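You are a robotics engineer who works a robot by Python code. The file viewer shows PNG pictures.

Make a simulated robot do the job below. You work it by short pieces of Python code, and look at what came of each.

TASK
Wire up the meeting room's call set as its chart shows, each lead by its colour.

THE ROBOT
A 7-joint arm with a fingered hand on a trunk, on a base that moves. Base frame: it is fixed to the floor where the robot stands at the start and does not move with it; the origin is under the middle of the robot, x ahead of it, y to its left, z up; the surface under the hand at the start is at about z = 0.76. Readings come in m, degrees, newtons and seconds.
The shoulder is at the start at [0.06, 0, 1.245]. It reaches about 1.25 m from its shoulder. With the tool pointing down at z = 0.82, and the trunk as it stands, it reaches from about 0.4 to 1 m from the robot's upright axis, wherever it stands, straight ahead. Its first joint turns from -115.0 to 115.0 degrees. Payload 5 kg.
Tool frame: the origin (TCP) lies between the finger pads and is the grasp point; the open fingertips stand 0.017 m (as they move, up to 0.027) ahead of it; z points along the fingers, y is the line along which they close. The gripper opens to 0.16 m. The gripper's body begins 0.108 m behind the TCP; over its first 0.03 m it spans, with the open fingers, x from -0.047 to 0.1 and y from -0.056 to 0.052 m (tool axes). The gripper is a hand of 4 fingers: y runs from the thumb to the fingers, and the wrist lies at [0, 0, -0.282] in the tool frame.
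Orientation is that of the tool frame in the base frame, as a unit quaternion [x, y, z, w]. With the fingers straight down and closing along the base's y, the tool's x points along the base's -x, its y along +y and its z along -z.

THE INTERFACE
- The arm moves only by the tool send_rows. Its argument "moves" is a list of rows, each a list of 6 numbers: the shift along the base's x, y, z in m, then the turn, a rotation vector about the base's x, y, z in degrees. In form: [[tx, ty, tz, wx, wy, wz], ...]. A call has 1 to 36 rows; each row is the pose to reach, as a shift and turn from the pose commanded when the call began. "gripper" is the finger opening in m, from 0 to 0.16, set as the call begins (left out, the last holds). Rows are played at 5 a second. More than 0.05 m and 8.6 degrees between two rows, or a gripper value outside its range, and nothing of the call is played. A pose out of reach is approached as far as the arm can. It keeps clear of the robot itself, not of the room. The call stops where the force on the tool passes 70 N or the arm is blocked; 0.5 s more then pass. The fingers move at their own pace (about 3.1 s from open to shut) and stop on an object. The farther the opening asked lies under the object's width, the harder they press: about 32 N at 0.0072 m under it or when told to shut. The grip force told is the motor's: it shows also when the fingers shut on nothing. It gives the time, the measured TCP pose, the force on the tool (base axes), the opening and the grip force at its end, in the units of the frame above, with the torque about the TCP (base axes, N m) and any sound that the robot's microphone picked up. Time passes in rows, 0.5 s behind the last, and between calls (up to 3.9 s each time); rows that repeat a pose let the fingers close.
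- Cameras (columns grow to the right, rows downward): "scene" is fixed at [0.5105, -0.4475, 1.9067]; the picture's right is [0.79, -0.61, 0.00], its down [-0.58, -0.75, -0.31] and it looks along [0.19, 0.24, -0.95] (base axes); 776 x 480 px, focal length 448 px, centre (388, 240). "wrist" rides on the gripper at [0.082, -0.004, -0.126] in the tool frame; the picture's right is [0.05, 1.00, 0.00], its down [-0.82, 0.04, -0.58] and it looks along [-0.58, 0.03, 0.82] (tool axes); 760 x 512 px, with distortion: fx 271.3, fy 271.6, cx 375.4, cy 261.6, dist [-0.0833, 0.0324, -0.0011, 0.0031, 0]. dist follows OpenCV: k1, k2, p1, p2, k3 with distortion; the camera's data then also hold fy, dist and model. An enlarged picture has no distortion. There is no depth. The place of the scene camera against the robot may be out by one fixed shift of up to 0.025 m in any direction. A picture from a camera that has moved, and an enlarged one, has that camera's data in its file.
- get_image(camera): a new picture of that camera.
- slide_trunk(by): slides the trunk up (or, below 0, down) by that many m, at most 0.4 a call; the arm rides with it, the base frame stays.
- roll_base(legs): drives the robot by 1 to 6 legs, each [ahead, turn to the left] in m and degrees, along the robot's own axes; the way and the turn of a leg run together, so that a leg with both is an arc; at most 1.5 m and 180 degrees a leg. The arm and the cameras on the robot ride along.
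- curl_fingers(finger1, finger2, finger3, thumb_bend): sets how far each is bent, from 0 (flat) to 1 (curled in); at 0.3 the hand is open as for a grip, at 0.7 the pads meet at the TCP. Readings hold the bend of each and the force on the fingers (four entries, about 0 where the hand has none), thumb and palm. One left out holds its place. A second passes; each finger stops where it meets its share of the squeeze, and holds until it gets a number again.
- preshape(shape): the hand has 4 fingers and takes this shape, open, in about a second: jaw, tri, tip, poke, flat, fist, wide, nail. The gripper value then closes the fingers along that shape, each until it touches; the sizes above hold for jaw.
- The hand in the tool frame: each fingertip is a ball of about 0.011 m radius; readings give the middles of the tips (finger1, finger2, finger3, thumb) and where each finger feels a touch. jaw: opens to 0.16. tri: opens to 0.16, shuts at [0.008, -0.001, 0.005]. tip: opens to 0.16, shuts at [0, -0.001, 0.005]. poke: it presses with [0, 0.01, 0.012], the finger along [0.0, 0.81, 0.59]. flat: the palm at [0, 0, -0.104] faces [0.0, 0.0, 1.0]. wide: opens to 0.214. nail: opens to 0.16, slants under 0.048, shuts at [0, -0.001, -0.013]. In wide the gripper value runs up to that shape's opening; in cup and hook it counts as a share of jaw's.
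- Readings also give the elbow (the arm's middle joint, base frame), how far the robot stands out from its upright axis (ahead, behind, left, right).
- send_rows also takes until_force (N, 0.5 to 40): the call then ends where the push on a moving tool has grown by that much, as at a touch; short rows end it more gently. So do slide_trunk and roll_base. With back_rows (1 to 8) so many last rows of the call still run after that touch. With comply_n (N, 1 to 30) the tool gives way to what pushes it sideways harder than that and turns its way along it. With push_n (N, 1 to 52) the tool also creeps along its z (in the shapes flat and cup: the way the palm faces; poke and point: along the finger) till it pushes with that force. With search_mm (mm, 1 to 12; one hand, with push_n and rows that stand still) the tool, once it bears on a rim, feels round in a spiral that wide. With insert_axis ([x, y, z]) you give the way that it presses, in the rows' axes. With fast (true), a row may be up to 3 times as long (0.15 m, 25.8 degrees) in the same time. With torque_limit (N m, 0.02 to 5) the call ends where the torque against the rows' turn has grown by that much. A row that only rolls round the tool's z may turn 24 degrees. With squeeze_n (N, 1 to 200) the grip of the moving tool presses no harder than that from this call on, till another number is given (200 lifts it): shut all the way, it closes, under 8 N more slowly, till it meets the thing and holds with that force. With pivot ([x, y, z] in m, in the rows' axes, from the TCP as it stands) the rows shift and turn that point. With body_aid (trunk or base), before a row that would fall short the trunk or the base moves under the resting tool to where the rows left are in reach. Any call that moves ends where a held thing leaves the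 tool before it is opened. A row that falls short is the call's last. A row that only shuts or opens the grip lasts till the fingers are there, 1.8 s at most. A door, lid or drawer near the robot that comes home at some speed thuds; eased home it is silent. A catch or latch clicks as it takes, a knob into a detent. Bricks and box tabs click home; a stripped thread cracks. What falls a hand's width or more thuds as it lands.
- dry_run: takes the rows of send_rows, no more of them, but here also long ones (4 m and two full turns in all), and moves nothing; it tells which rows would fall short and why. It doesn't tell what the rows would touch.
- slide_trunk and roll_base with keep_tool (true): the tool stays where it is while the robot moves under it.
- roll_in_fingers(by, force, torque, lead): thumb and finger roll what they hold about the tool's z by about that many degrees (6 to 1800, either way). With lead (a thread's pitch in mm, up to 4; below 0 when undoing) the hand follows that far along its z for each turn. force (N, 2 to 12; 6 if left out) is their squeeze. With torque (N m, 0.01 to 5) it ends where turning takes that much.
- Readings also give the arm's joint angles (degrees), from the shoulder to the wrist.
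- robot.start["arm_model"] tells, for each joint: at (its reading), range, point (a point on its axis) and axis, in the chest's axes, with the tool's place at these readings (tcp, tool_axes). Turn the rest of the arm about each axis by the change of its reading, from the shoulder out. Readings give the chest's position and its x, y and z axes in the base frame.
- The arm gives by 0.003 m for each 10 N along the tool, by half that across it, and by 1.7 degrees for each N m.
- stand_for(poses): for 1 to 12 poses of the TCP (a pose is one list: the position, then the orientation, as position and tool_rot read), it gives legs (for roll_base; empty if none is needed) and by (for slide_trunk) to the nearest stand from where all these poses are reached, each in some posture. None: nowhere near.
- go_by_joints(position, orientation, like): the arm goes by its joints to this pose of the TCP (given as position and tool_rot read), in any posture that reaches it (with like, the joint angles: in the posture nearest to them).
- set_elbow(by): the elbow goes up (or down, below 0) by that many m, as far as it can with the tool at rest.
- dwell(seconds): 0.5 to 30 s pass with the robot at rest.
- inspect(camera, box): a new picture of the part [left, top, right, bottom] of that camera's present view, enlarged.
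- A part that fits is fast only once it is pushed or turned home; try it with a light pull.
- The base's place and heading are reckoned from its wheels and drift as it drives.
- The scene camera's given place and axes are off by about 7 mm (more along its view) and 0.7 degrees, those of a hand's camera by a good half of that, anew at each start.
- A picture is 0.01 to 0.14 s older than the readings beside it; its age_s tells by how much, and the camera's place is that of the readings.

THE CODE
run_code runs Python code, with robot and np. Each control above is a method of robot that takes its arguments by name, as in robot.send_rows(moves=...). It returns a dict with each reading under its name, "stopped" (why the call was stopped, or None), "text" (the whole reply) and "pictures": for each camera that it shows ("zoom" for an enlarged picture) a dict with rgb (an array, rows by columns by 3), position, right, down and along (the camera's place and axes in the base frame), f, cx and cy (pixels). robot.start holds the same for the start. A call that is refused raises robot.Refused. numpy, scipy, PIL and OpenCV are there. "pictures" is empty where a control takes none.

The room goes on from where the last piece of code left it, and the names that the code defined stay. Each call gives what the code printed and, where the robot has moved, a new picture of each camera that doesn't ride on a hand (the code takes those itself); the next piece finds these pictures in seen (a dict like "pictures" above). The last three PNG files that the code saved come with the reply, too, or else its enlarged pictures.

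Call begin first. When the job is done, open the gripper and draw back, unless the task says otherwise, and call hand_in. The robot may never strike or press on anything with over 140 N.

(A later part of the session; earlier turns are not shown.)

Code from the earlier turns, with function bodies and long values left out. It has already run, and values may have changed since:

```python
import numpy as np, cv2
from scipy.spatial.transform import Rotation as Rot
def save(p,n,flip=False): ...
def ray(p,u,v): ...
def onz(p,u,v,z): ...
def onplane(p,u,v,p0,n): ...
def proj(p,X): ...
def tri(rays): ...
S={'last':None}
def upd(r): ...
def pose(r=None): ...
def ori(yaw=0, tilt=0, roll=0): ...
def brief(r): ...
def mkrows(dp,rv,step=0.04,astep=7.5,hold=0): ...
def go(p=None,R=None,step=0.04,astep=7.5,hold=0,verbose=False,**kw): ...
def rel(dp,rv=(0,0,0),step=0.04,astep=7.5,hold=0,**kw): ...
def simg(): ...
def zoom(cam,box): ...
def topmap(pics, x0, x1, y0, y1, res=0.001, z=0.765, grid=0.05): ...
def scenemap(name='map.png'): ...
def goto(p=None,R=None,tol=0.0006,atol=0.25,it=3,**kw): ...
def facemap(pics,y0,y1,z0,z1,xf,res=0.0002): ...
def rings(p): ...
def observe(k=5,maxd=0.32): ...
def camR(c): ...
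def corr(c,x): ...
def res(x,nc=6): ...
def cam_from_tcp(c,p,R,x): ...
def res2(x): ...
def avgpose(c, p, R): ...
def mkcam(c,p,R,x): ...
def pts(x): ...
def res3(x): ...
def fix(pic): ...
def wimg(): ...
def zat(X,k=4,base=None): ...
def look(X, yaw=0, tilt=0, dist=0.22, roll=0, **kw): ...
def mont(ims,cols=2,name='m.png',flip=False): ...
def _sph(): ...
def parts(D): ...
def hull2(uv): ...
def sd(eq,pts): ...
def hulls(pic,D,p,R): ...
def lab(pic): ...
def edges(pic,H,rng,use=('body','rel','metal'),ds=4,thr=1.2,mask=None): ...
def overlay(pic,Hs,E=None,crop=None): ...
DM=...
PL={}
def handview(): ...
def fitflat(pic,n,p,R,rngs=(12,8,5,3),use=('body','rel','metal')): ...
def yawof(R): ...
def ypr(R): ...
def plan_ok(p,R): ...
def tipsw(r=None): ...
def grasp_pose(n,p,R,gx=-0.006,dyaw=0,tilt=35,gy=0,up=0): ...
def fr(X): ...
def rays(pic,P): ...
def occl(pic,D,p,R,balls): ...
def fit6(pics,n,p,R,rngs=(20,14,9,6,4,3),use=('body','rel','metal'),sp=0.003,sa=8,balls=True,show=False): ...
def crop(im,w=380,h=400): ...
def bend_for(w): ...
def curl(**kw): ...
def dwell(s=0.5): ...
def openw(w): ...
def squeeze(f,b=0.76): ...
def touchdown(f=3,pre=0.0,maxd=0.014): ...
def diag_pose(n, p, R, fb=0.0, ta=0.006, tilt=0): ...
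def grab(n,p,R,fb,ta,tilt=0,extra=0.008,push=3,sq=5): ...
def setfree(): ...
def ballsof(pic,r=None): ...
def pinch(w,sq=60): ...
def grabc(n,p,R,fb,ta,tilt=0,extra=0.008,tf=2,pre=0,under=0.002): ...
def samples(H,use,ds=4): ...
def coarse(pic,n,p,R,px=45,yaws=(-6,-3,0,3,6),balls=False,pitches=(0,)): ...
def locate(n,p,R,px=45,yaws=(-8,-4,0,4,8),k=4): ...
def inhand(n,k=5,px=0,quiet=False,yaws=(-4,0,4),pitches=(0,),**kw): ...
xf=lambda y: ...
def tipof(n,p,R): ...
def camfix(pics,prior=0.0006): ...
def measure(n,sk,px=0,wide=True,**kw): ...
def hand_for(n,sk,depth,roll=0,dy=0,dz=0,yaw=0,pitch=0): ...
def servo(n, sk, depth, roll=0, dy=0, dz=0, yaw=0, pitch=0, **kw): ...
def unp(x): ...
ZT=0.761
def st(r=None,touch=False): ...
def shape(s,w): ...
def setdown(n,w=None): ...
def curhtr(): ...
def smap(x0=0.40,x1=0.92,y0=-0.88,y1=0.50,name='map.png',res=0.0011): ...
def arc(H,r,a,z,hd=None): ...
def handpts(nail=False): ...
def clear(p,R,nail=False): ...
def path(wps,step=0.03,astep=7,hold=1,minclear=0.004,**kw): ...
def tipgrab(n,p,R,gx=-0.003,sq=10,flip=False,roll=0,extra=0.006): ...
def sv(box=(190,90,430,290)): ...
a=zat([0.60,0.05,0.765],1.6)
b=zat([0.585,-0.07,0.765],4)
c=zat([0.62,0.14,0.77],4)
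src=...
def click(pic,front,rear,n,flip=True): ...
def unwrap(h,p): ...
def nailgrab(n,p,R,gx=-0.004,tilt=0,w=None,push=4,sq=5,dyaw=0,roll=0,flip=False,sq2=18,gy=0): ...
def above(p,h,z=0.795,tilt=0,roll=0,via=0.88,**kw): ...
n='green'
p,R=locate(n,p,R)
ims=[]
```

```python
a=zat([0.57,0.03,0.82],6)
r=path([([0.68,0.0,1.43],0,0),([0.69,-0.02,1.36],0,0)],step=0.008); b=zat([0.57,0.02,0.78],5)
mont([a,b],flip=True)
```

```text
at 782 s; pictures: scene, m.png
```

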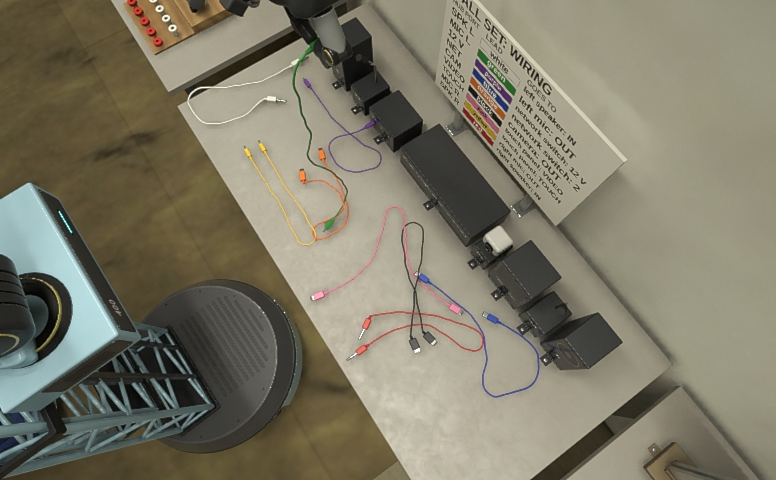

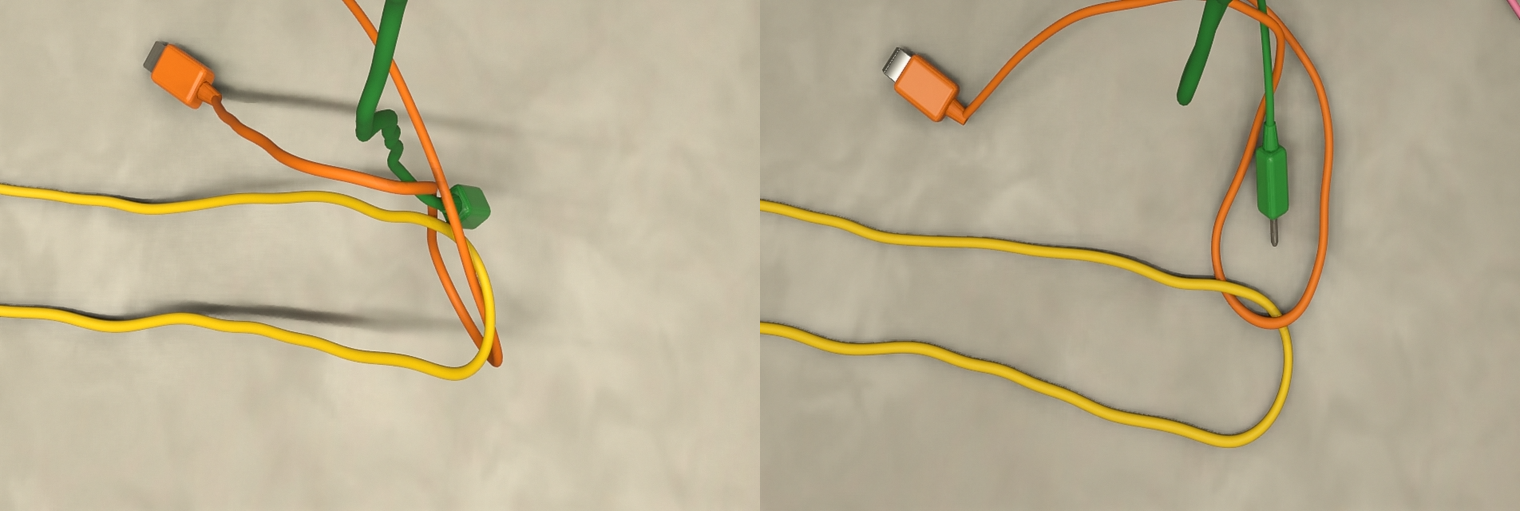

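```python
ims=[]
for x,y,z in ((0.72,-0.06,1.40),(0.73,-0.08,1.44),(0.73,-0.09,1.47),(0.73,-0.09,1.50)):
    r=path([([x,y,z],0,0)],step=0.008); ims.append(zoom('scene',(250,130,400,280))['rgb'][:,140:640]); st()
mont(ims,2)
```

```text
t 784.6 p [ 0.7194 -0.0622  1.4   ] F [-0.3, -0.6, 0.3] w 0.1265 ff [0.0, 15.7, 0.1, 0.0, 15.7, 0.1]   
t 786.5 p [ 0.7305 -0.0802  1.4393] F [-0.5, -0.8, -0.5] w 0.1265 ff [0.0, 15.8, 0.1, 0.1, 15.7, 0.0]   
t 788.6 p [ 0.7316 -0.089   1.4674] F [0.3, -0.7, -0.2] w 0.1265 ff [0.0, 15.6, 0.0, 0.1, 15.9, 0.1]   
t 790.5 p [ 0.7282 -0.0917  1.5023] F [-0.1, 0.8, -0.1] w 0.1265 ff [0.0, 15.7, 0.1, 0.0, 15.8, 0.0]
at 791 s; pictures: scene, m.png
```

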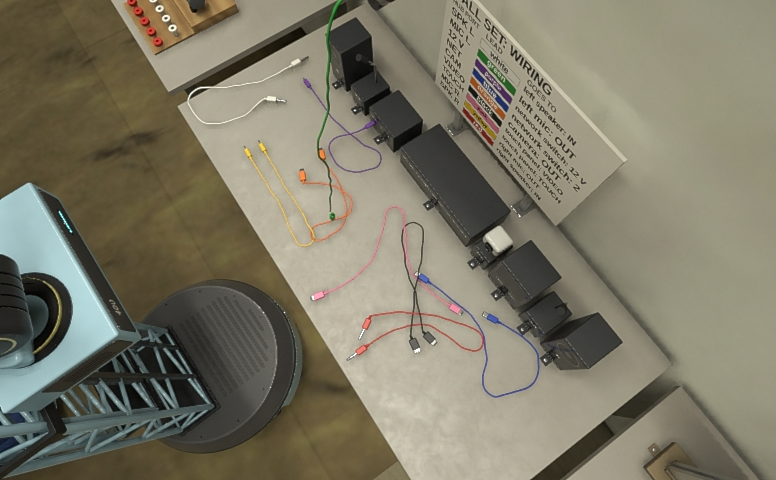

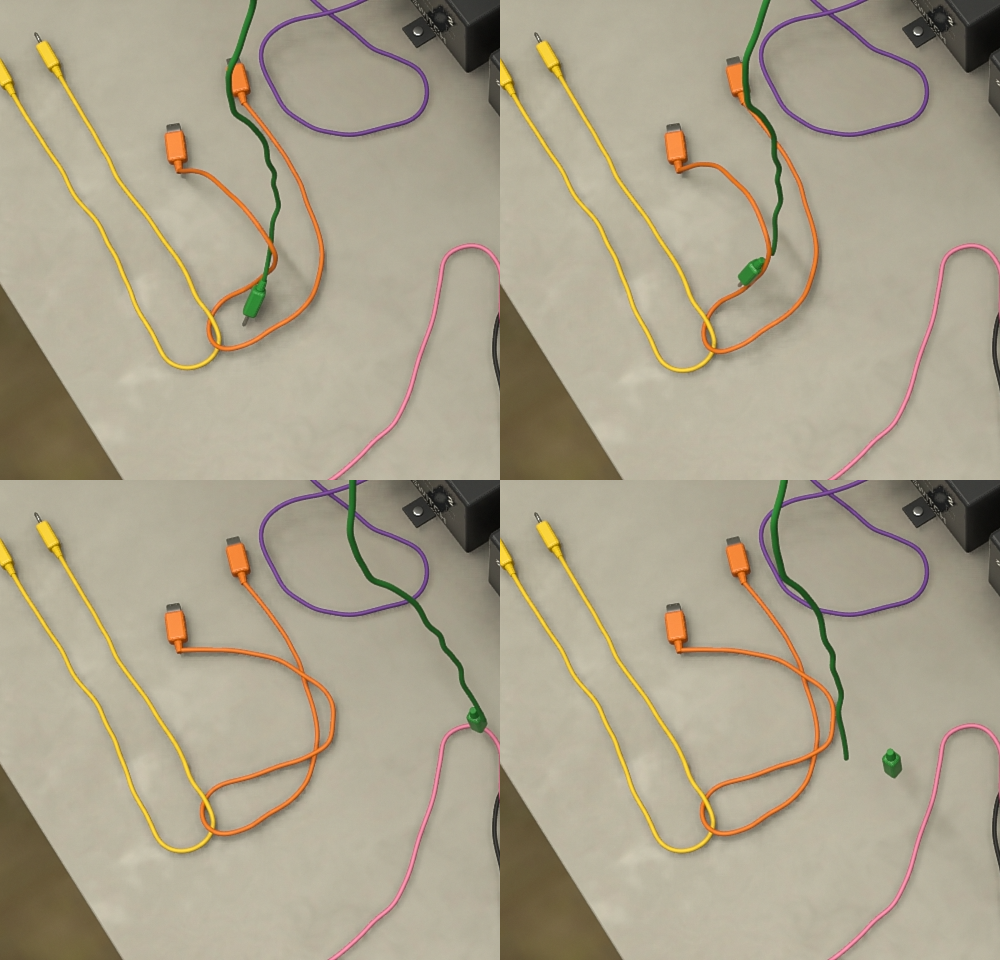

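```python
dwell(12); st()
a=zoom('scene',(300,150,400,260)); dwell(0.7); b=zoom('scene',(300,150,400,260))
mont([a,b])
```

```text
t 807.2 p [ 0.729  -0.091   1.5028] F [-0.06, -0.06, -0.41] w 0.1265 ff [0.0, 15.7, 0.1, 0.1, 15.6, 0.0]
at 808 s; pictures: scene, m.png
```

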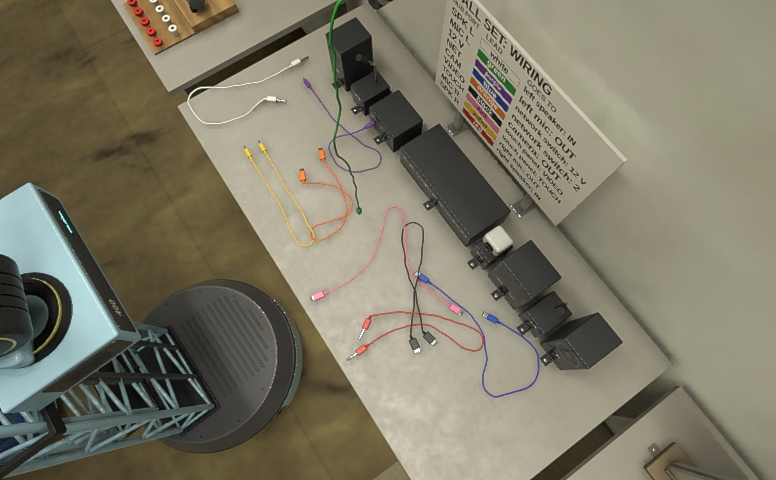

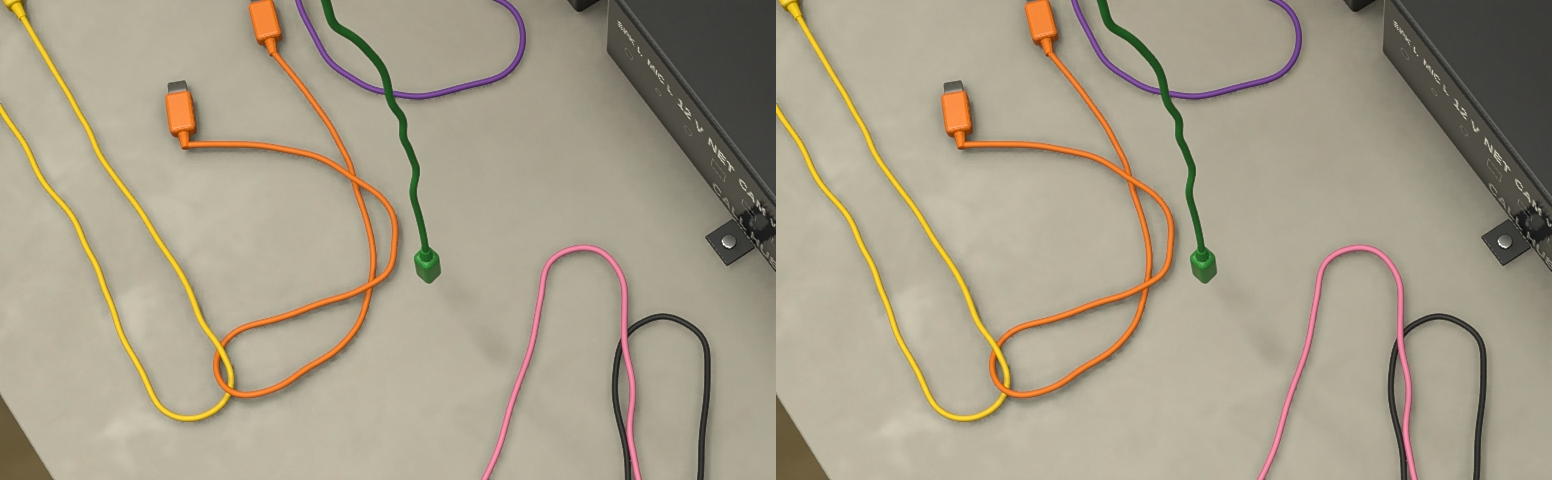

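```python
def lay(pts,hd,L=0.685,step=0.012,zend=0.80):
    # pts: where the cable is to lie, from the hanging plug to the held one
    pts=np.array(pts,float); s=np.r_[0,np.cumsum(np.linalg.norm(np.diff(pts,axis=0),axis=1))]
    o=0.055*np.array([np.cos(np.radians(hd)),np.sin(np.radians(hd))])
    wp=[]
    for q,si in zip(pts,s):
        rem=L*(1-si/s[-1]); f=min(1,rem/0.2); wp.append(([*(q+o*f),max(zend,0.76+rem)],hd,0))
    return wp
wp=lay([(0.585,-0.72),(0.58,-0.52),(0.54,-0.485),(0.50,-0.52),(0.49,-0.62),(0.49,-0.74)],-90)
print(wp)
r=path([([0.65,-0.3,1.50],-45,0),([*wp[0][0][:2],1.50],-90,0)],step=0.02); dwell(8); print(S['last']['joint angles'])
r=path([([*wp[0][0][:2],1.45],-90,0)]+wp[1:],step=0.012); st()
mont([wimg()],flip=True)
```

```text
[([np.float64(0.585), np.float64(-0.775), np.float64(1.445)], -90, 0), ([np.float64(0.58), np.float64(-0.5750000000000001), np.float64(1.184888960402068)], -90, 0), ([np.float64(0.54), np.float64(-0.54), np.float64(1.1157850950261397)], -90, 0), ([np.float64(0.5), np.float64(-0.5750000000000001), np.float64(1.046681229650211)], -90, 0), ([np.float64(0.49), np.float64(-0.6629049158417704), np.float64(0.916017875788256)], -90, 0), ([np.float64(0.49), np.float64(-0.74), 0.8], -90, 0)]
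off by 0.17676212829675936
[46.3, 50.5, -9.5, 14.4, 8.1, 115.1, -65.5]
off by 0.16896502596691418
t 843.2 p [ 0.5122 -0.5855  0.8647] F [0.3, 0.5, 0.7] w 0.1264 ff [0.1, 15.5, 0.0, 0.0, 15.5, 0.0]
at 843 s; pictures: scene, m.png
```

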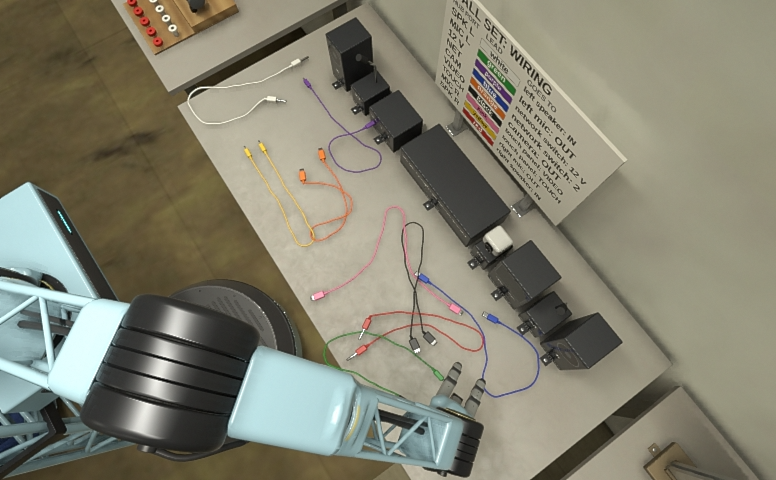

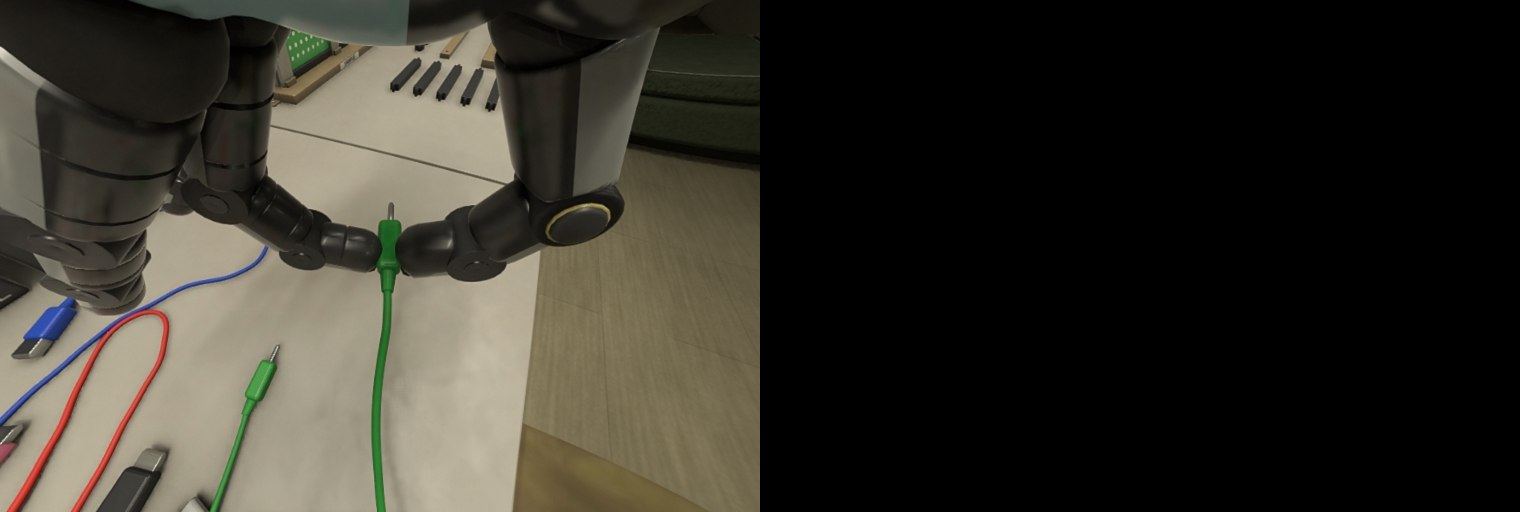

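```python
src='''
def path(wps,step=0.03,astep=7,hold=1,minclear=0.004,**kw):
    p,h,t,ro=curhtr(); cur=np.r_[p,h,t,ro]; L=[]
    for w in wps:
        nx=np.r_[np.array(w[0],float),w[1],w[2] if len(w)>2 else 0,w[3] if len(w)>3 else 0]; d=nx-cur
        k=int(max(1,np.ceil(np.linalg.norm(d[:3])/step),np.ceil((np.abs(d[3:]).sum()*0.5+np.linalg.norm(d[3:])*0.5)/astep)))
        L+=[cur+d*(i+1)/k for i in range(k)]; cur=nx
    nail=S['last']['fingertips'][1][2]<-0.005
    c0=clear(*pose(),nail)[0]; c=min((clear(q[:3],ori(*q[3:]),nail),tuple(q.round(3))) for q in L)
    if c[0][0]<min(minclear,c0-0.001): raise RuntimeError('too near %s'%(c,))
    L+=[L[-1]]*hold
    p0,Ra=pose()
    for i in range(0,len(L),18):
        ch=L[i:i+18]
        rows=[list(map(float,np.r_[c[:3]-p0,(ori(*c[3:])*Ra.inv()).as_rotvec(degrees=True)])) for c in ch]
        t=robot.dry_run(moves=rows)['text']
        if not t.startswith('every row'): raise RuntimeError('dry run: '+t[:400])
        r=upd(robot.send_rows(moves=rows,**kw)); kw.pop('gripper',None)
        if r['stopped']: raise RuntimeError('STOPPED '+r['stopped'])
        p0,Ra=ch[-1][:3],ori(*ch[-1][3:])
        e=np.linalg.norm(pose()[0]-p0); a=np.degrees((pose()[1]*Ra.inv()).magnitude())
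        if e>0.012 or a>3: raise RuntimeError('off by %.3f m %.1f deg: %s'%(e,a,r['text'][-300:]))
    return r
'''
open('h23.py','w').write(src); exec(src)
print(curhtr())
r=path([([0.51,-0.68,0.88],-90,0),([0.505,-0.77,0.85],-90,0),([0.50,-0.775,0.80],-90,0)],step=0.012); st()
smap(x0=0.36,y1=0.0,res=0.0008)
```

```text
(array([ 0.5122, -0.5855,  0.8647]), np.float64(-73.99091504410464), np.float64(0.3659409154183475), np.float64(0.27571118018966445))
t 848.4 p [ 0.4991 -0.7738  0.8007] F [-0.6, 0.2, -0.6] w 0.1264 ff [0.0, 15.4, 0.0, 0.0, 15.5, 0.0]
at 848 s; pictures: scene, map.png
```

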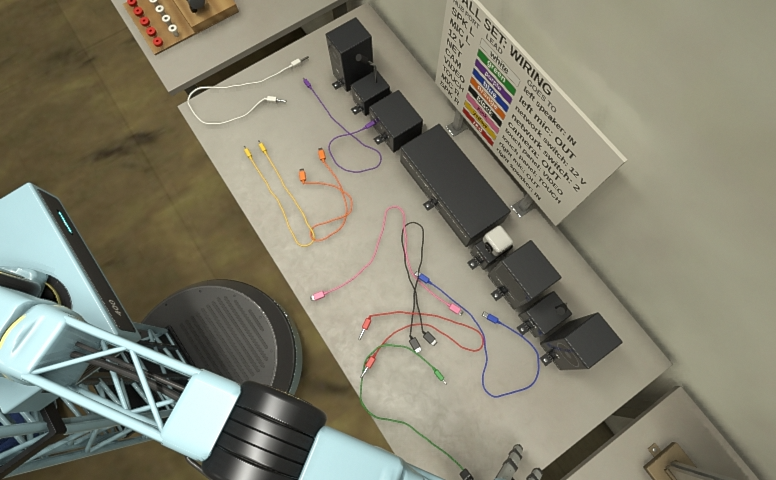

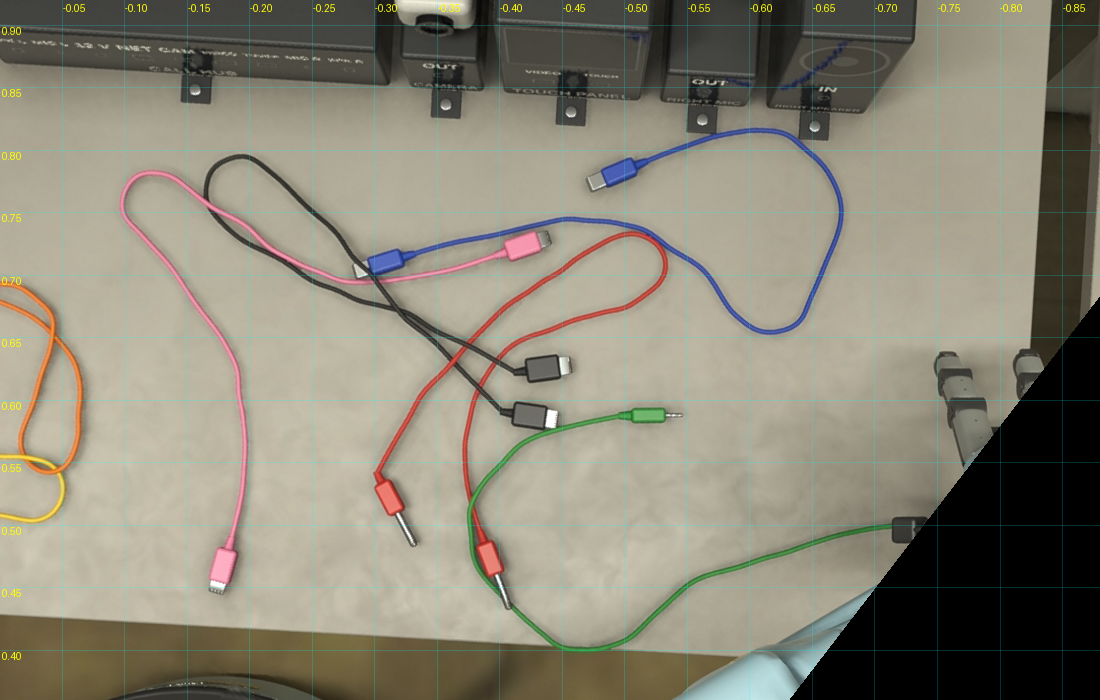

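```python
r=path([([0.55,-0.765,0.79],-80,0)],step=0.012)
src='''
def setdown(n,w=None):
    pp,RR=inhand(n,quiet=True); dz=pp[2]-(ZT+DM[n]['H']/2)
    if dz>0.008: rel([0,0,-(dz-0.006)],step=0.01)
    r=touchdown(2.2,maxd=0.014); st(); pp,RR=inhand(n,quiet=True)
    rel([0,0,0.0005],gripper=w or float(DM[n]['W']+0.008),hold=2); rel([0,0,0.035],step=0.01,hold=1)
    return locate(n,pp,RR,px=60,yaws=(-24,-16,-8,0,8,16,24))
'''
open('h24.py','w').write(src); exec(src)
PL['green']=[setdown(n),(np.array([0.587,-0.52,0.767]),Rot.from_euler('z',-90,degrees=True))]; a=crop(S['lov'])
n='orange'; p,R=PL[n][0]
above(p,yawof(R),via=0.92,gripper=0.025); w=wimg()
p,R=locate(n,p,R,px=60,yaws=(-8,0,8,16,24,32))
mont([a,crop(S['lov']),w],3,flip=True)
```

```text
t 853.0 p [ 0.5503 -0.7654  0.7593] F [-0.4, -0.1, 0.5] w 0.1264 ff [0.0, 16.5, 0.1, 0.0, 16.7, 0.0]  STOP stopped in row 8: the force on the tool changed by as much a 
located [ 0.5471 -0.7684  0.7669] -70.1
located [0.7051 0.1474 0.7669] 67.3
at 864 s; pictures: scene
```

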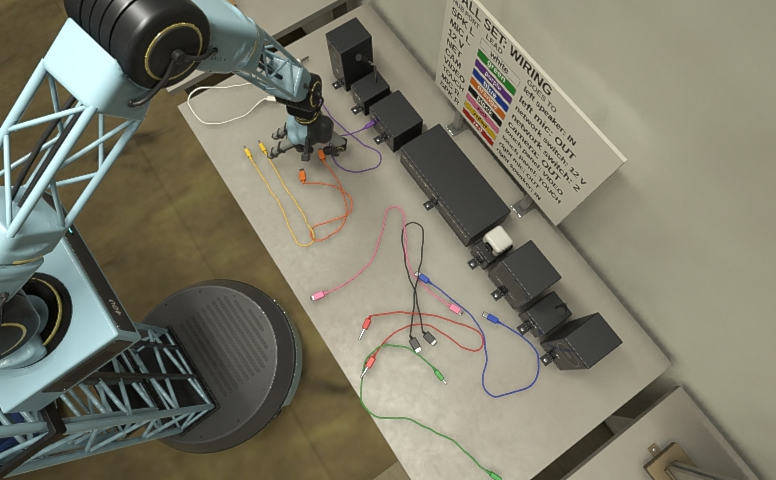

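```python
def mont(ims,cols=2,name='m.png',flip=False,maxw=1560):
    ims=[(i['rgb'] if isinstance(i,dict) else i) for i in ims]
    if flip: ims=[i[::-1,::-1] for i in ims]
    rows=[[]]
    for i in ims:
        if rows[-1] and (sum(j.shape[1] for j in rows[-1])+i.shape[1]>maxw): rows.append([])
        rows[-1].append(i)
    W=max(sum(j.shape[1] for j in r) for r in rows); Hs=[max(j.shape[0] for j in r) for r in rows]
    M=np.zeros((sum(Hs),W,3),np.uint8); y=0
    for r,h in zip(rows,Hs):
        x=0
        for i in r: M[y:y+i.shape[0],x:x+i.shape[1]]=i; x+=i.shape[1]
        y+=h
    save(M,name)
mont([crop(S['lov']),w],flip=True)
```

```text
at 864 s; pictures: m.png
```

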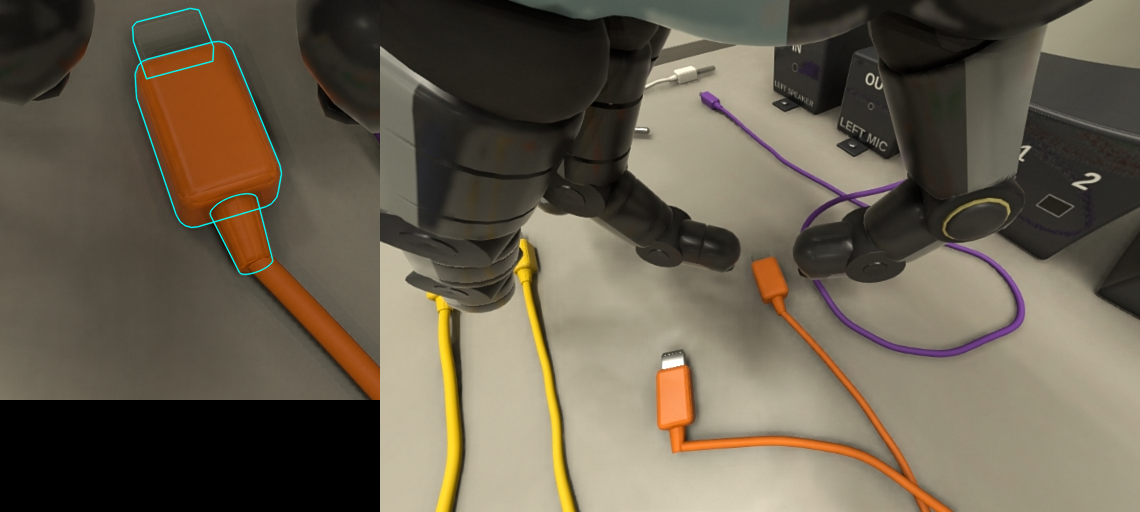

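```python
PL['orange'][0]=(p,R)
p,R=click(w,(292,367),(295,428),n); print(p,yawof(R))
above(p,yawof(R),via=0.81)
p,R=locate(n,p,R); ims=[crop(S['lov'])]
nailgrab(n,p,R); inhand(n,px=30); ims.append(crop(S['ov'][0]))
mont(ims,flip=True)
```

```text
[0.6243 0.1263 0.7669] 62.52082003763933
located [0.6244 0.1281 0.7669] 62.7
t 871.0 p [0.6222 0.1265 0.7586] F [0.4, 0.0, 1.1] w 0.025 ff [0.0, 0.1, 0.0, 0.1, 1.7, 0.0] [None, None, None, [0.0005, -0.0245, -0.0002]] STOP stopped in row 11: the force on the tool changed by as much  
t 873.1 p [0.6208 0.1254 0.7605] F [-2.3, 1.24, 5.97] w 0.0132 ff [3.8, 4.1, 1.2, 0.1, 4.2, 0.1] [[0.0299, 0.1125, 0.0029], [-0.0004, 0.0079, -0.0116], [-0.0299, 0.1139, 0.0033], [-0.0003, -0.0088, -0.0143]]  
t 875.9 p [0.6229 0.1251 0.7706] F [-0.38, 0.15, 0.39] w 0.1262 ff [0.0, 16.5, 0.1, 0.0, 16.5, 0.0] [None, [-0.0009, 0.008, -0.0122], None, [-0.0009, -0.0087, -0.0137]]  
touch dz -0.0009
in hand [-2.9 -0.5 -7.8] rel [-0.3  1.7 -1.3] world [0.6245 0.1278 0.7788] [62.3  1.3 -1.1] q 149 0.95
at 876 s; pictures: scene, m.png
```

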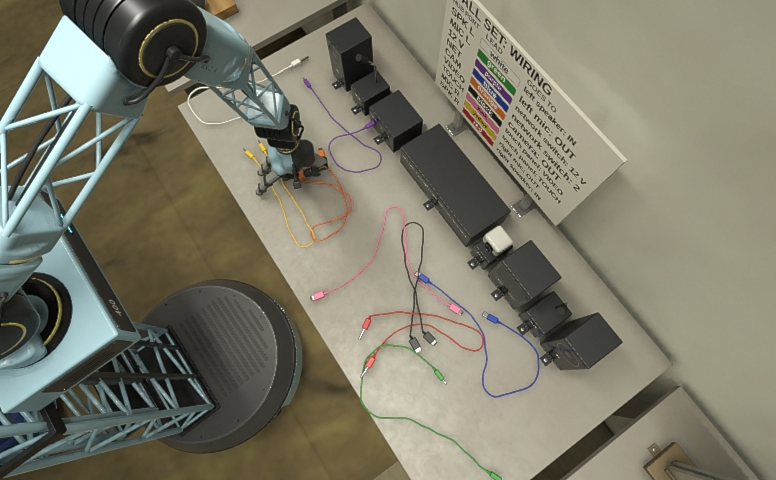

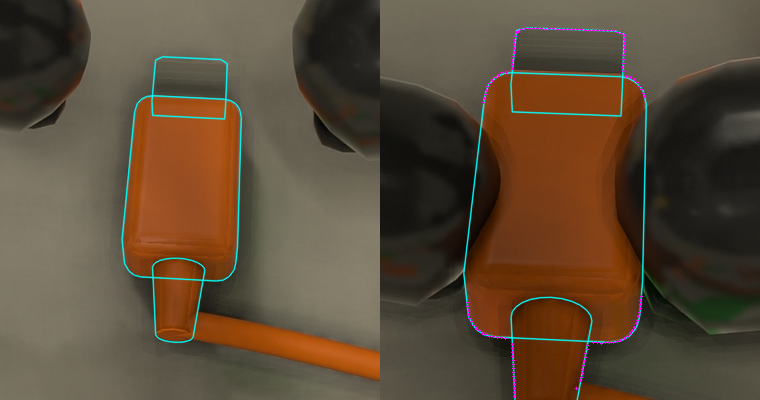

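```python
ims=[]
r=path([([0.63,0.09,0.93],50,0),([0.63,0.02,1.08],20,0)],step=0.015); st()
for x,y,z in ((0.63,0.0,1.2),(0.63,0.0,1.32),(0.63,0.0,1.42)):
    r=path([([x,y,z],0,0)],step=0.01); ims.append(zoom('scene',(230,130,380,280))['rgb'][:,140:640]); st()
mont(ims)
```

```text
t 881.6 p [0.6294 0.0218 1.081 ] F [0.7, 1.4, -0.1] w 0.1288 ff [0.1, 16.3, 0.0, 0.1, 16.2, 0.0]   
t 885.0 p [ 0.6316 -0.002   1.2003] F [0.4, -0.4, -1.0] w 0.1288 ff [0.0, 16.1, 0.0, 0.1, 16.3, 0.0]   
t 887.9 p [0.6294 0.0008 1.3194] F [0.1, 0.0, -0.5] w 0.1288 ff [0.1, 16.2, 0.0, 0.1, 16.2, 0.0]   
t 890.8 p [0.6277 0.0006 1.4182] F [-0.1, 0.1, -1.0] w 0.1288 ff [0.0, 16.2, 0.0, 0.1, 16.2, 0.0]
at 891 s; pictures: scene, m.png
```

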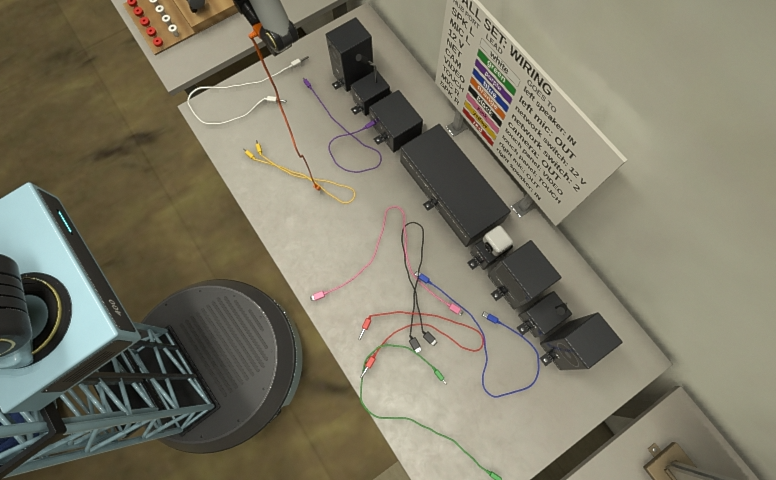

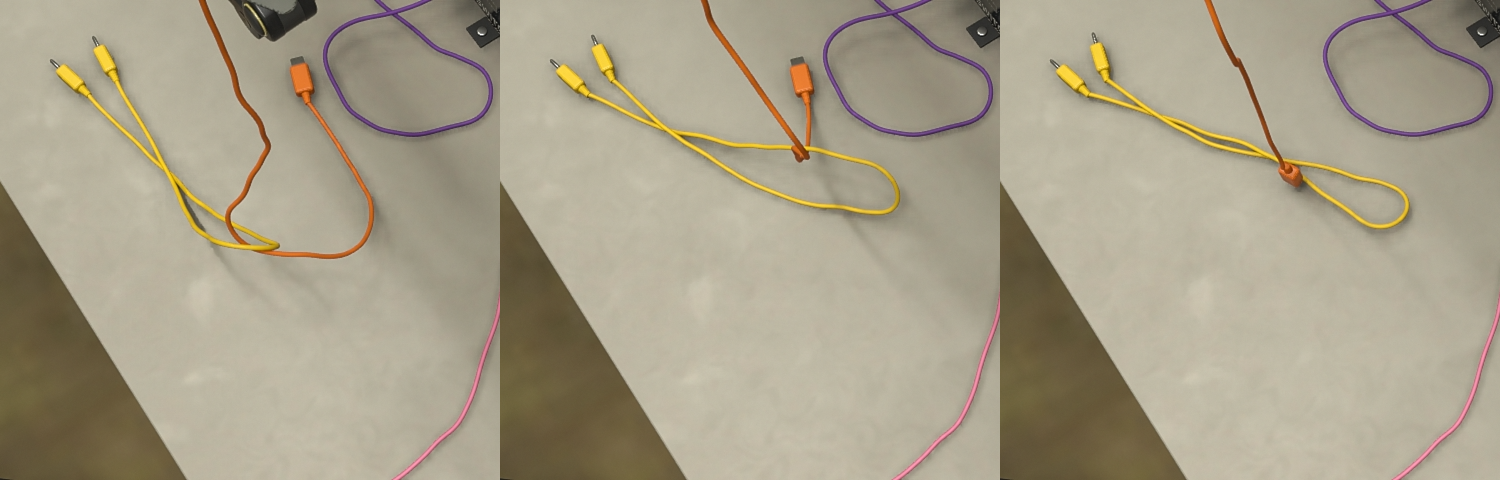

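```python
r=path([([0.63,0.0,1.48],0,0)],step=0.008); dwell(5); st()
a=zoom('scene',(230,110,380,240)); w=wimg()
mont([a,w['rgb'][::-1,::-1]])
```

```text
t 902.3 p [ 0.6316 -0.0019  1.4822] F [0.15, -0.04, -0.25] w 0.1288 ff [0.0, 16.1, 0.1, 0.1, 16.2, 0.1]
at 902 s; pictures: scene, m.png
```

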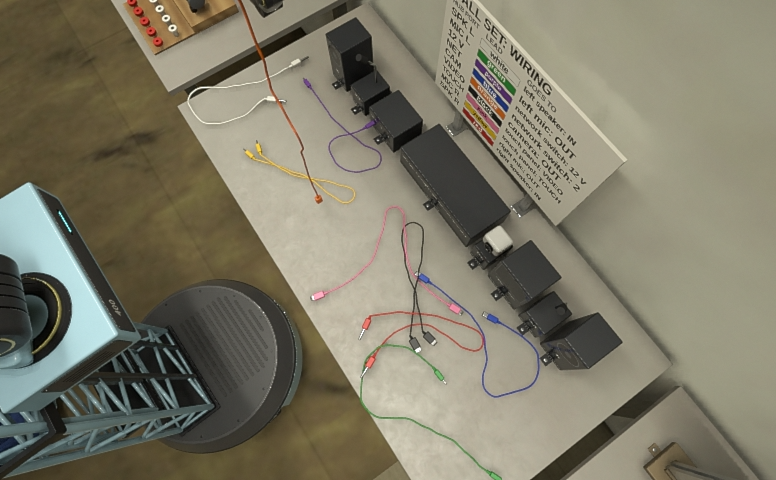

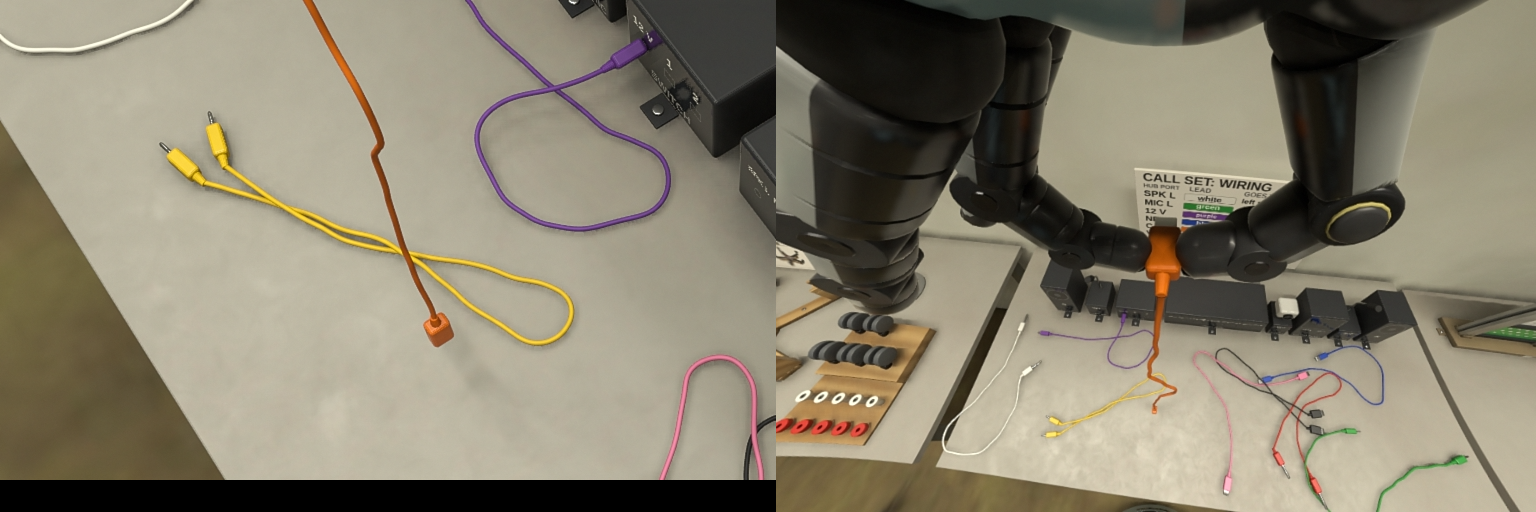

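```python
def lay(pts,hd,L=0.675,zend=0.79,o=0.035):
    pts=np.array(pts,float); s=np.r_[0,np.cumsum(np.linalg.norm(np.diff(pts,axis=0),axis=1))]
    o=o*np.array([np.cos(np.radians(hd)),np.sin(np.radians(hd))]); wp=[]
    for q,si in zip(pts,s):
        rem=L*(1-si/s[-1]); f=min(1,rem/0.2); wp.append(([*(q+o*f),max(zend,0.755+rem)],hd,0))
    return wp
wp=lay([(0.56,-0.11),(0.56,0.16),(0.53,0.21),(0.495,0.17),(0.49,0.05),(0.49,-0.07)],-90)
r=path([([*wp[0][0][:2],1.47],-90,0)],step=0.012,astep=5); dwell(6); print(S['last']['joint angles'])
r=path(wp,step=0.012); st()
mont([wimg()],flip=True)
```

```text
[19.1, 1.6, 3.0, 94.7, -0.1, 83.6, -16.1]
t 931.9 p [ 0.4889 -0.0701  0.7901] F [0.1, 0.4, 0.0] w 0.129 ff [0.0, 16.2, 0.1, 0.0, 16.2, 0.0]
at 932 s; pictures: scene, m.png
```

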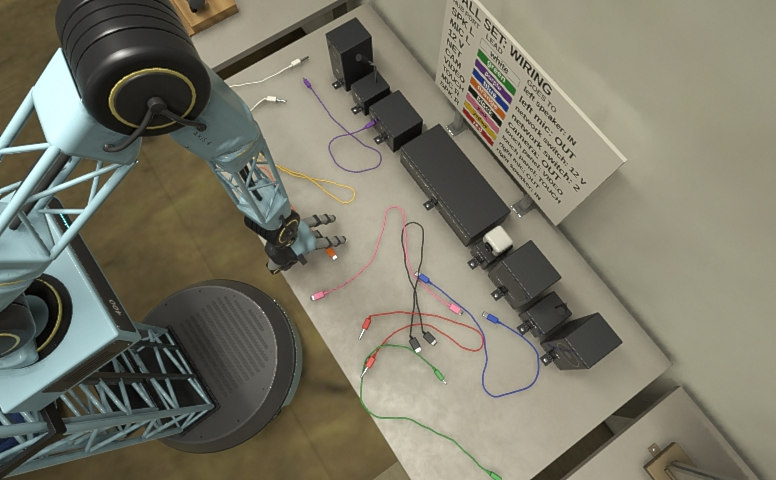

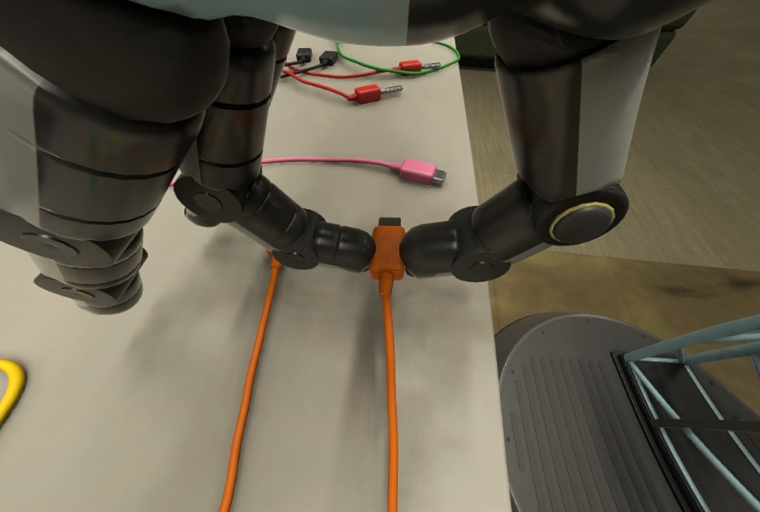

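```python
p,R=setdown(n); PL['orange'][1]=(p,R)
ims=[]
above(p-R.apply([0.022,0,0]),yawof(R)+8,tilt=10,roll=4,gripper=0.014)
p,R=locate(n,p,R); ims.append(crop(S['lov']))
nailgrab(n,p,R,gx=-0.0225,tilt=10,roll=4,dyaw=8,w=0.012,push=5,sq2=0); inhand(n,px=30); ims.append(crop(S['ov'][0]))
r=rel([0,0,0.03],step=0.01,hold=2); dwell(3); st(touch=True); inhand(n,px=20); ims.append(crop(S['ov'][0]))
mont(ims,flip=True)
```

```text
t 934.9 p [ 0.4878 -0.0698  0.7602] F [0.0, -0.8, -0.9] w 0.136 ff [0.0, 16.2, 0.0, 0.0, 16.2, 0.1]  STOP stopped in row 7: the force on the tool changed by as much a 
located [ 0.4875 -0.0734  0.7669] -87.5
located [ 0.4874 -0.074   0.7669] -87.7
t 943.2 p [ 0.4895 -0.0522  0.771 ] F [-1.4, 0.4, 4.2] w 0.0123 ff [0.0, 0.0, 0.0, 0.0, 3.6, 0.0] [None, None, None, [-0.0052, -0.0116, -0.0008]] STOP stopped in row 3: the force on the tool changed by as much a 
t 945.5 p [ 0.4908 -0.0544  0.7696] F [-0.46, -0.04, 3.29] w 0.0002 ff [0.4, 0.1, 0.0, 0.0, 0.0, 0.0] [[0.0322, 0.1029, 0.01], None, None, None]  
t 947.7 p [ 0.4905 -0.0535  0.7793] F [0.12, 0.01, 0.22] w 0.1142 ff [0.0, 0.0, 0.0, 0.1, 0.0, 0.1] None  
touch dz 0.0103
in hand [ -9.5  -8.4 -12.5] rel [-12.1 -20.9  -5.7] world [ 0.4824 -0.0629  0.7925] [-95.  -29.5   1.2] q 35 0.91
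t 952.2 p [ 0.4897 -0.0532  0.8094] F [0.09, -0.01, -0.26] w 0.1259 ff [0.0, 0.1, 0.0, 0.0, 0.1, 0.1] None  
in hand [ -3.6  -9.  -22. ] rel [-10.8 -10.8  -0.5] world [ 0.4801 -0.0556  0.8306] [-92.4 -19.6   5.6] q 84 0.63
at 952 s; pictures: scene, m.png
```

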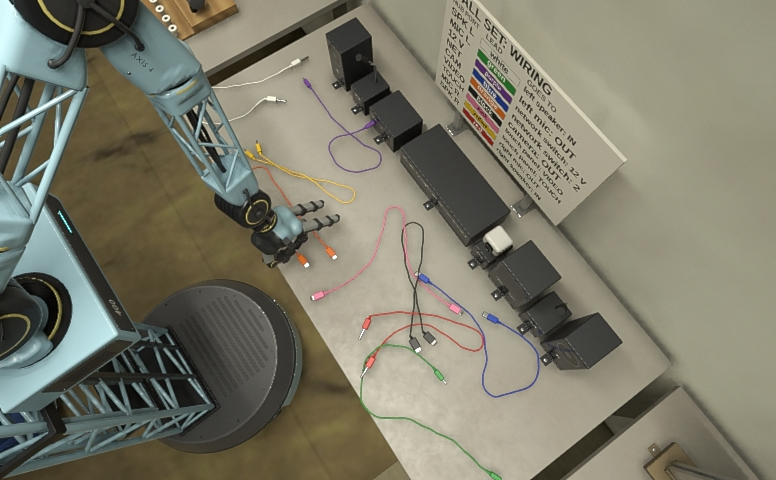

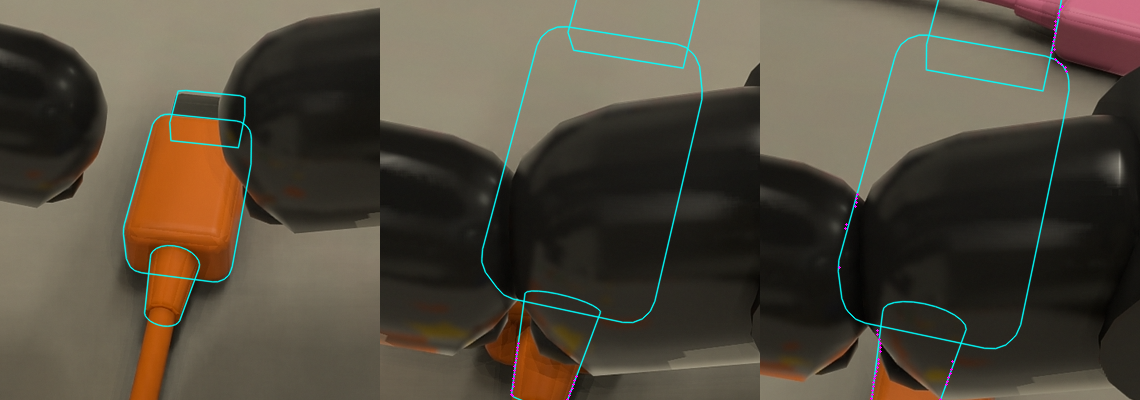

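```python
src='''
def nailgrab(n,p,R,gx=-0.004,tilt=0,w=None,push=4,sq=5,dyaw=0,roll=0,flip=False,sq2=18,gy=0,maxdz=0.0028):
    Rh=ori(yawof(R)+dyaw+(180 if flip else 0),tilt,roll); t=p+R.apply([gx,gy,0])-Rh.apply([0,-0.001,-0.0125]); t[2]=ZT+0.0105+0.006*np.sin(np.radians(abs(tilt)))+0.02*np.sin(np.radians(abs(roll)))-0.0125*np.cos(np.radians(tilt))
    c=clear(t,Rh,True); assert c[0]>0.002,c
    goto(t+[0,0,0.015],Rh,it=1,gripper=float(w or DM[n]['W']+0.008),step=0.015,hold=1)
    r=touchdown(2.5,maxd=0.022); st(touch=True); S['tz']=pose()[0][2]-t[2]; print('touch dz',round(S['tz'],4))
    if S['tz']>maxdz:
        rel([0,0,0.02],step=0.01); raise RuntimeError('touched early')
    p1,R1=pose(); S['ih']=(R1.inv().apply(p-p1)+[0,0,-0.001],R1.inv()*R)
    r=rel([0,0,0],gripper=0.0,squeeze_n=sq,push_n=push,hold=6); st(touch=True)
    r=rel([0,0,0.012],step=0.004)
    if sq2: r=rel([0,0,0],gripper=0.0,squeeze_n=sq2,hold=2)
    curl(finger1=0,finger3=0); st(touch=True)
    if min(S['last']['finger forces'][1],S['last']['finger forces'][4])<0.8: raise RuntimeError('nothing held')
'''
open('h25.py','w').write(src); exec(src)
ims=[]
above(p-R.apply([0.022,0,0]),yawof(R)+3,tilt=10,roll=4,gripper=0.022)
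p,R=locate(n,p,R,px=60); ims.append(crop(S['lov']))
nailgrab(n,p,R,gx=-0.0215,tilt=10,roll=4,dyaw=3,w=0.019,push=5,sq2=0); inhand(n,px=30); ims.append(crop(S['ov'][0]))
r=rel([0,0,0.03],step=0.01,hold=2); dwell(3); st(touch=True); inhand(n,px=20); ims.append(crop(S['ov'][0]))
mont(ims,flip=True)
```

```text
located [ 0.488  -0.0751  0.7669] -87.3
t 959.5 p [ 0.4894 -0.0559  0.7605] F [-0.9, 0.2, 1.6] w 0.0196 ff [0.0, 0.0, 0.0, 0.0, 2.2, 0.0] [None, None, None, [0.0069, -0.0223, -0.0025]] STOP stopped in row 19: the force on the tool changed by as much  
touch dz -0.0011
t 962.3 p [ 0.4917 -0.055   0.7594] F [0.7, 0.03, 5.18] w 0.0 ff [4.3, 2.5, 0.0, 0.1, 3.0, 0.1] [[0.0316, 0.1112, 0.0043], [-0.0042, -0.0003, -0.0063], None, [-0.0041, -0.0041, -0.0059]]  
t 964.3 p [ 0.4904 -0.0559  0.7694] F [0.24, 0.04, -0.14] w 0.1176 ff [0.1, 2.3, 0.0, 0.0, 2.4, 0.1] [None, [-0.0021, 0.0005, -0.0055], None, [-0.0042, -0.0041, -0.0057]]  
in hand [-29.7  -1.7  -2.5] rel [-0.8  7.4 -3.4] world [ 0.4905 -0.0845  0.7773] [-85.5  -2.7   0.7] q 90 0.82
t 968.4 p [ 0.4918 -0.0552  0.8009] F [0.13, -0.05, -0.34] w 0.1194 ff [0.1, 2.1, 0.1, 0.0, 2.2, 0.0] [None, [-0.0038, 0.0002, -0.0065], None, [-0.0035, -0.0045, -0.0059]]  
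in hand [-32.2  -1.3  -0.3] rel [-0.6  3.4 -8.9] world [ 0.4929 -0.0872  0.8062] [-85.5  -6.7  -4.9] q 90 0.87
at 968 s; pictures: scene, m.png
```

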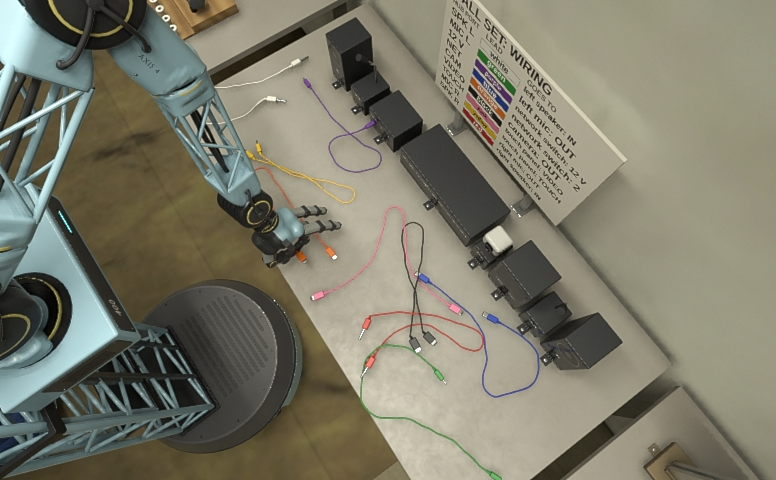

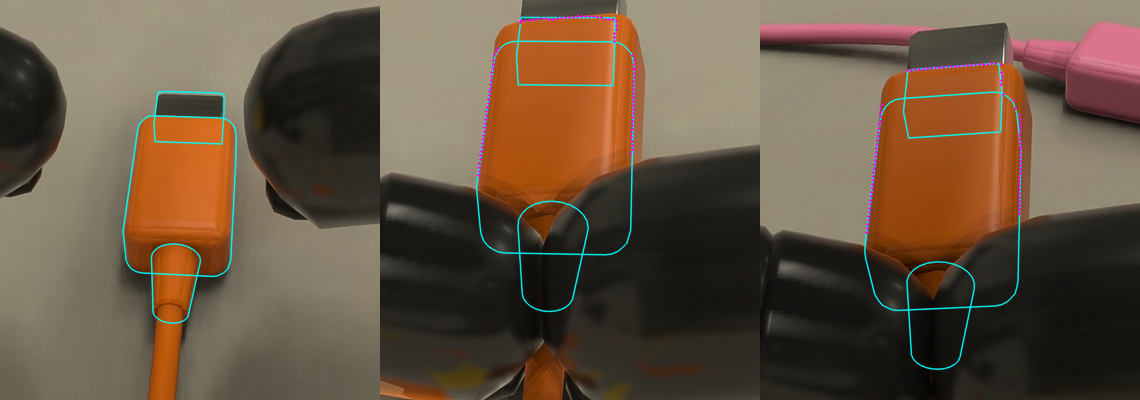

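```python
rel([0,0,-0.032],step=0.008); r=touchdown(2.2,maxd=0.014); st()
rel([0,0,0.0005],gripper=0.022,hold=2); rel([0,0,0.04],step=0.01,hold=1)
p,R=locate(n,p+R.apply([0.008,0,0]),R,px=60); PL['orange'][1]=(p,R); a=crop(S['lov'])
path([([0.50,-0.05,0.90],-80,0),([0.56,0.15,0.93],20,-10)]); w=wimg(); b=zat([0.56,0.27,0.765],3)
mont([a,w,b],flip=True)
```

```text
t 972.5 p [ 0.4906 -0.0574  0.7605] F [-0.2, 0.0, 0.7] w 0.1215 ff [0.1, 2.6, 0.0, 0.0, 3.4, 0.1]  STOP stopped in row 12: the force on the tool changed by as much  
located [ 0.4904 -0.0848  0.7669] -88.8
at 980 s; pictures: scene, m.png
```

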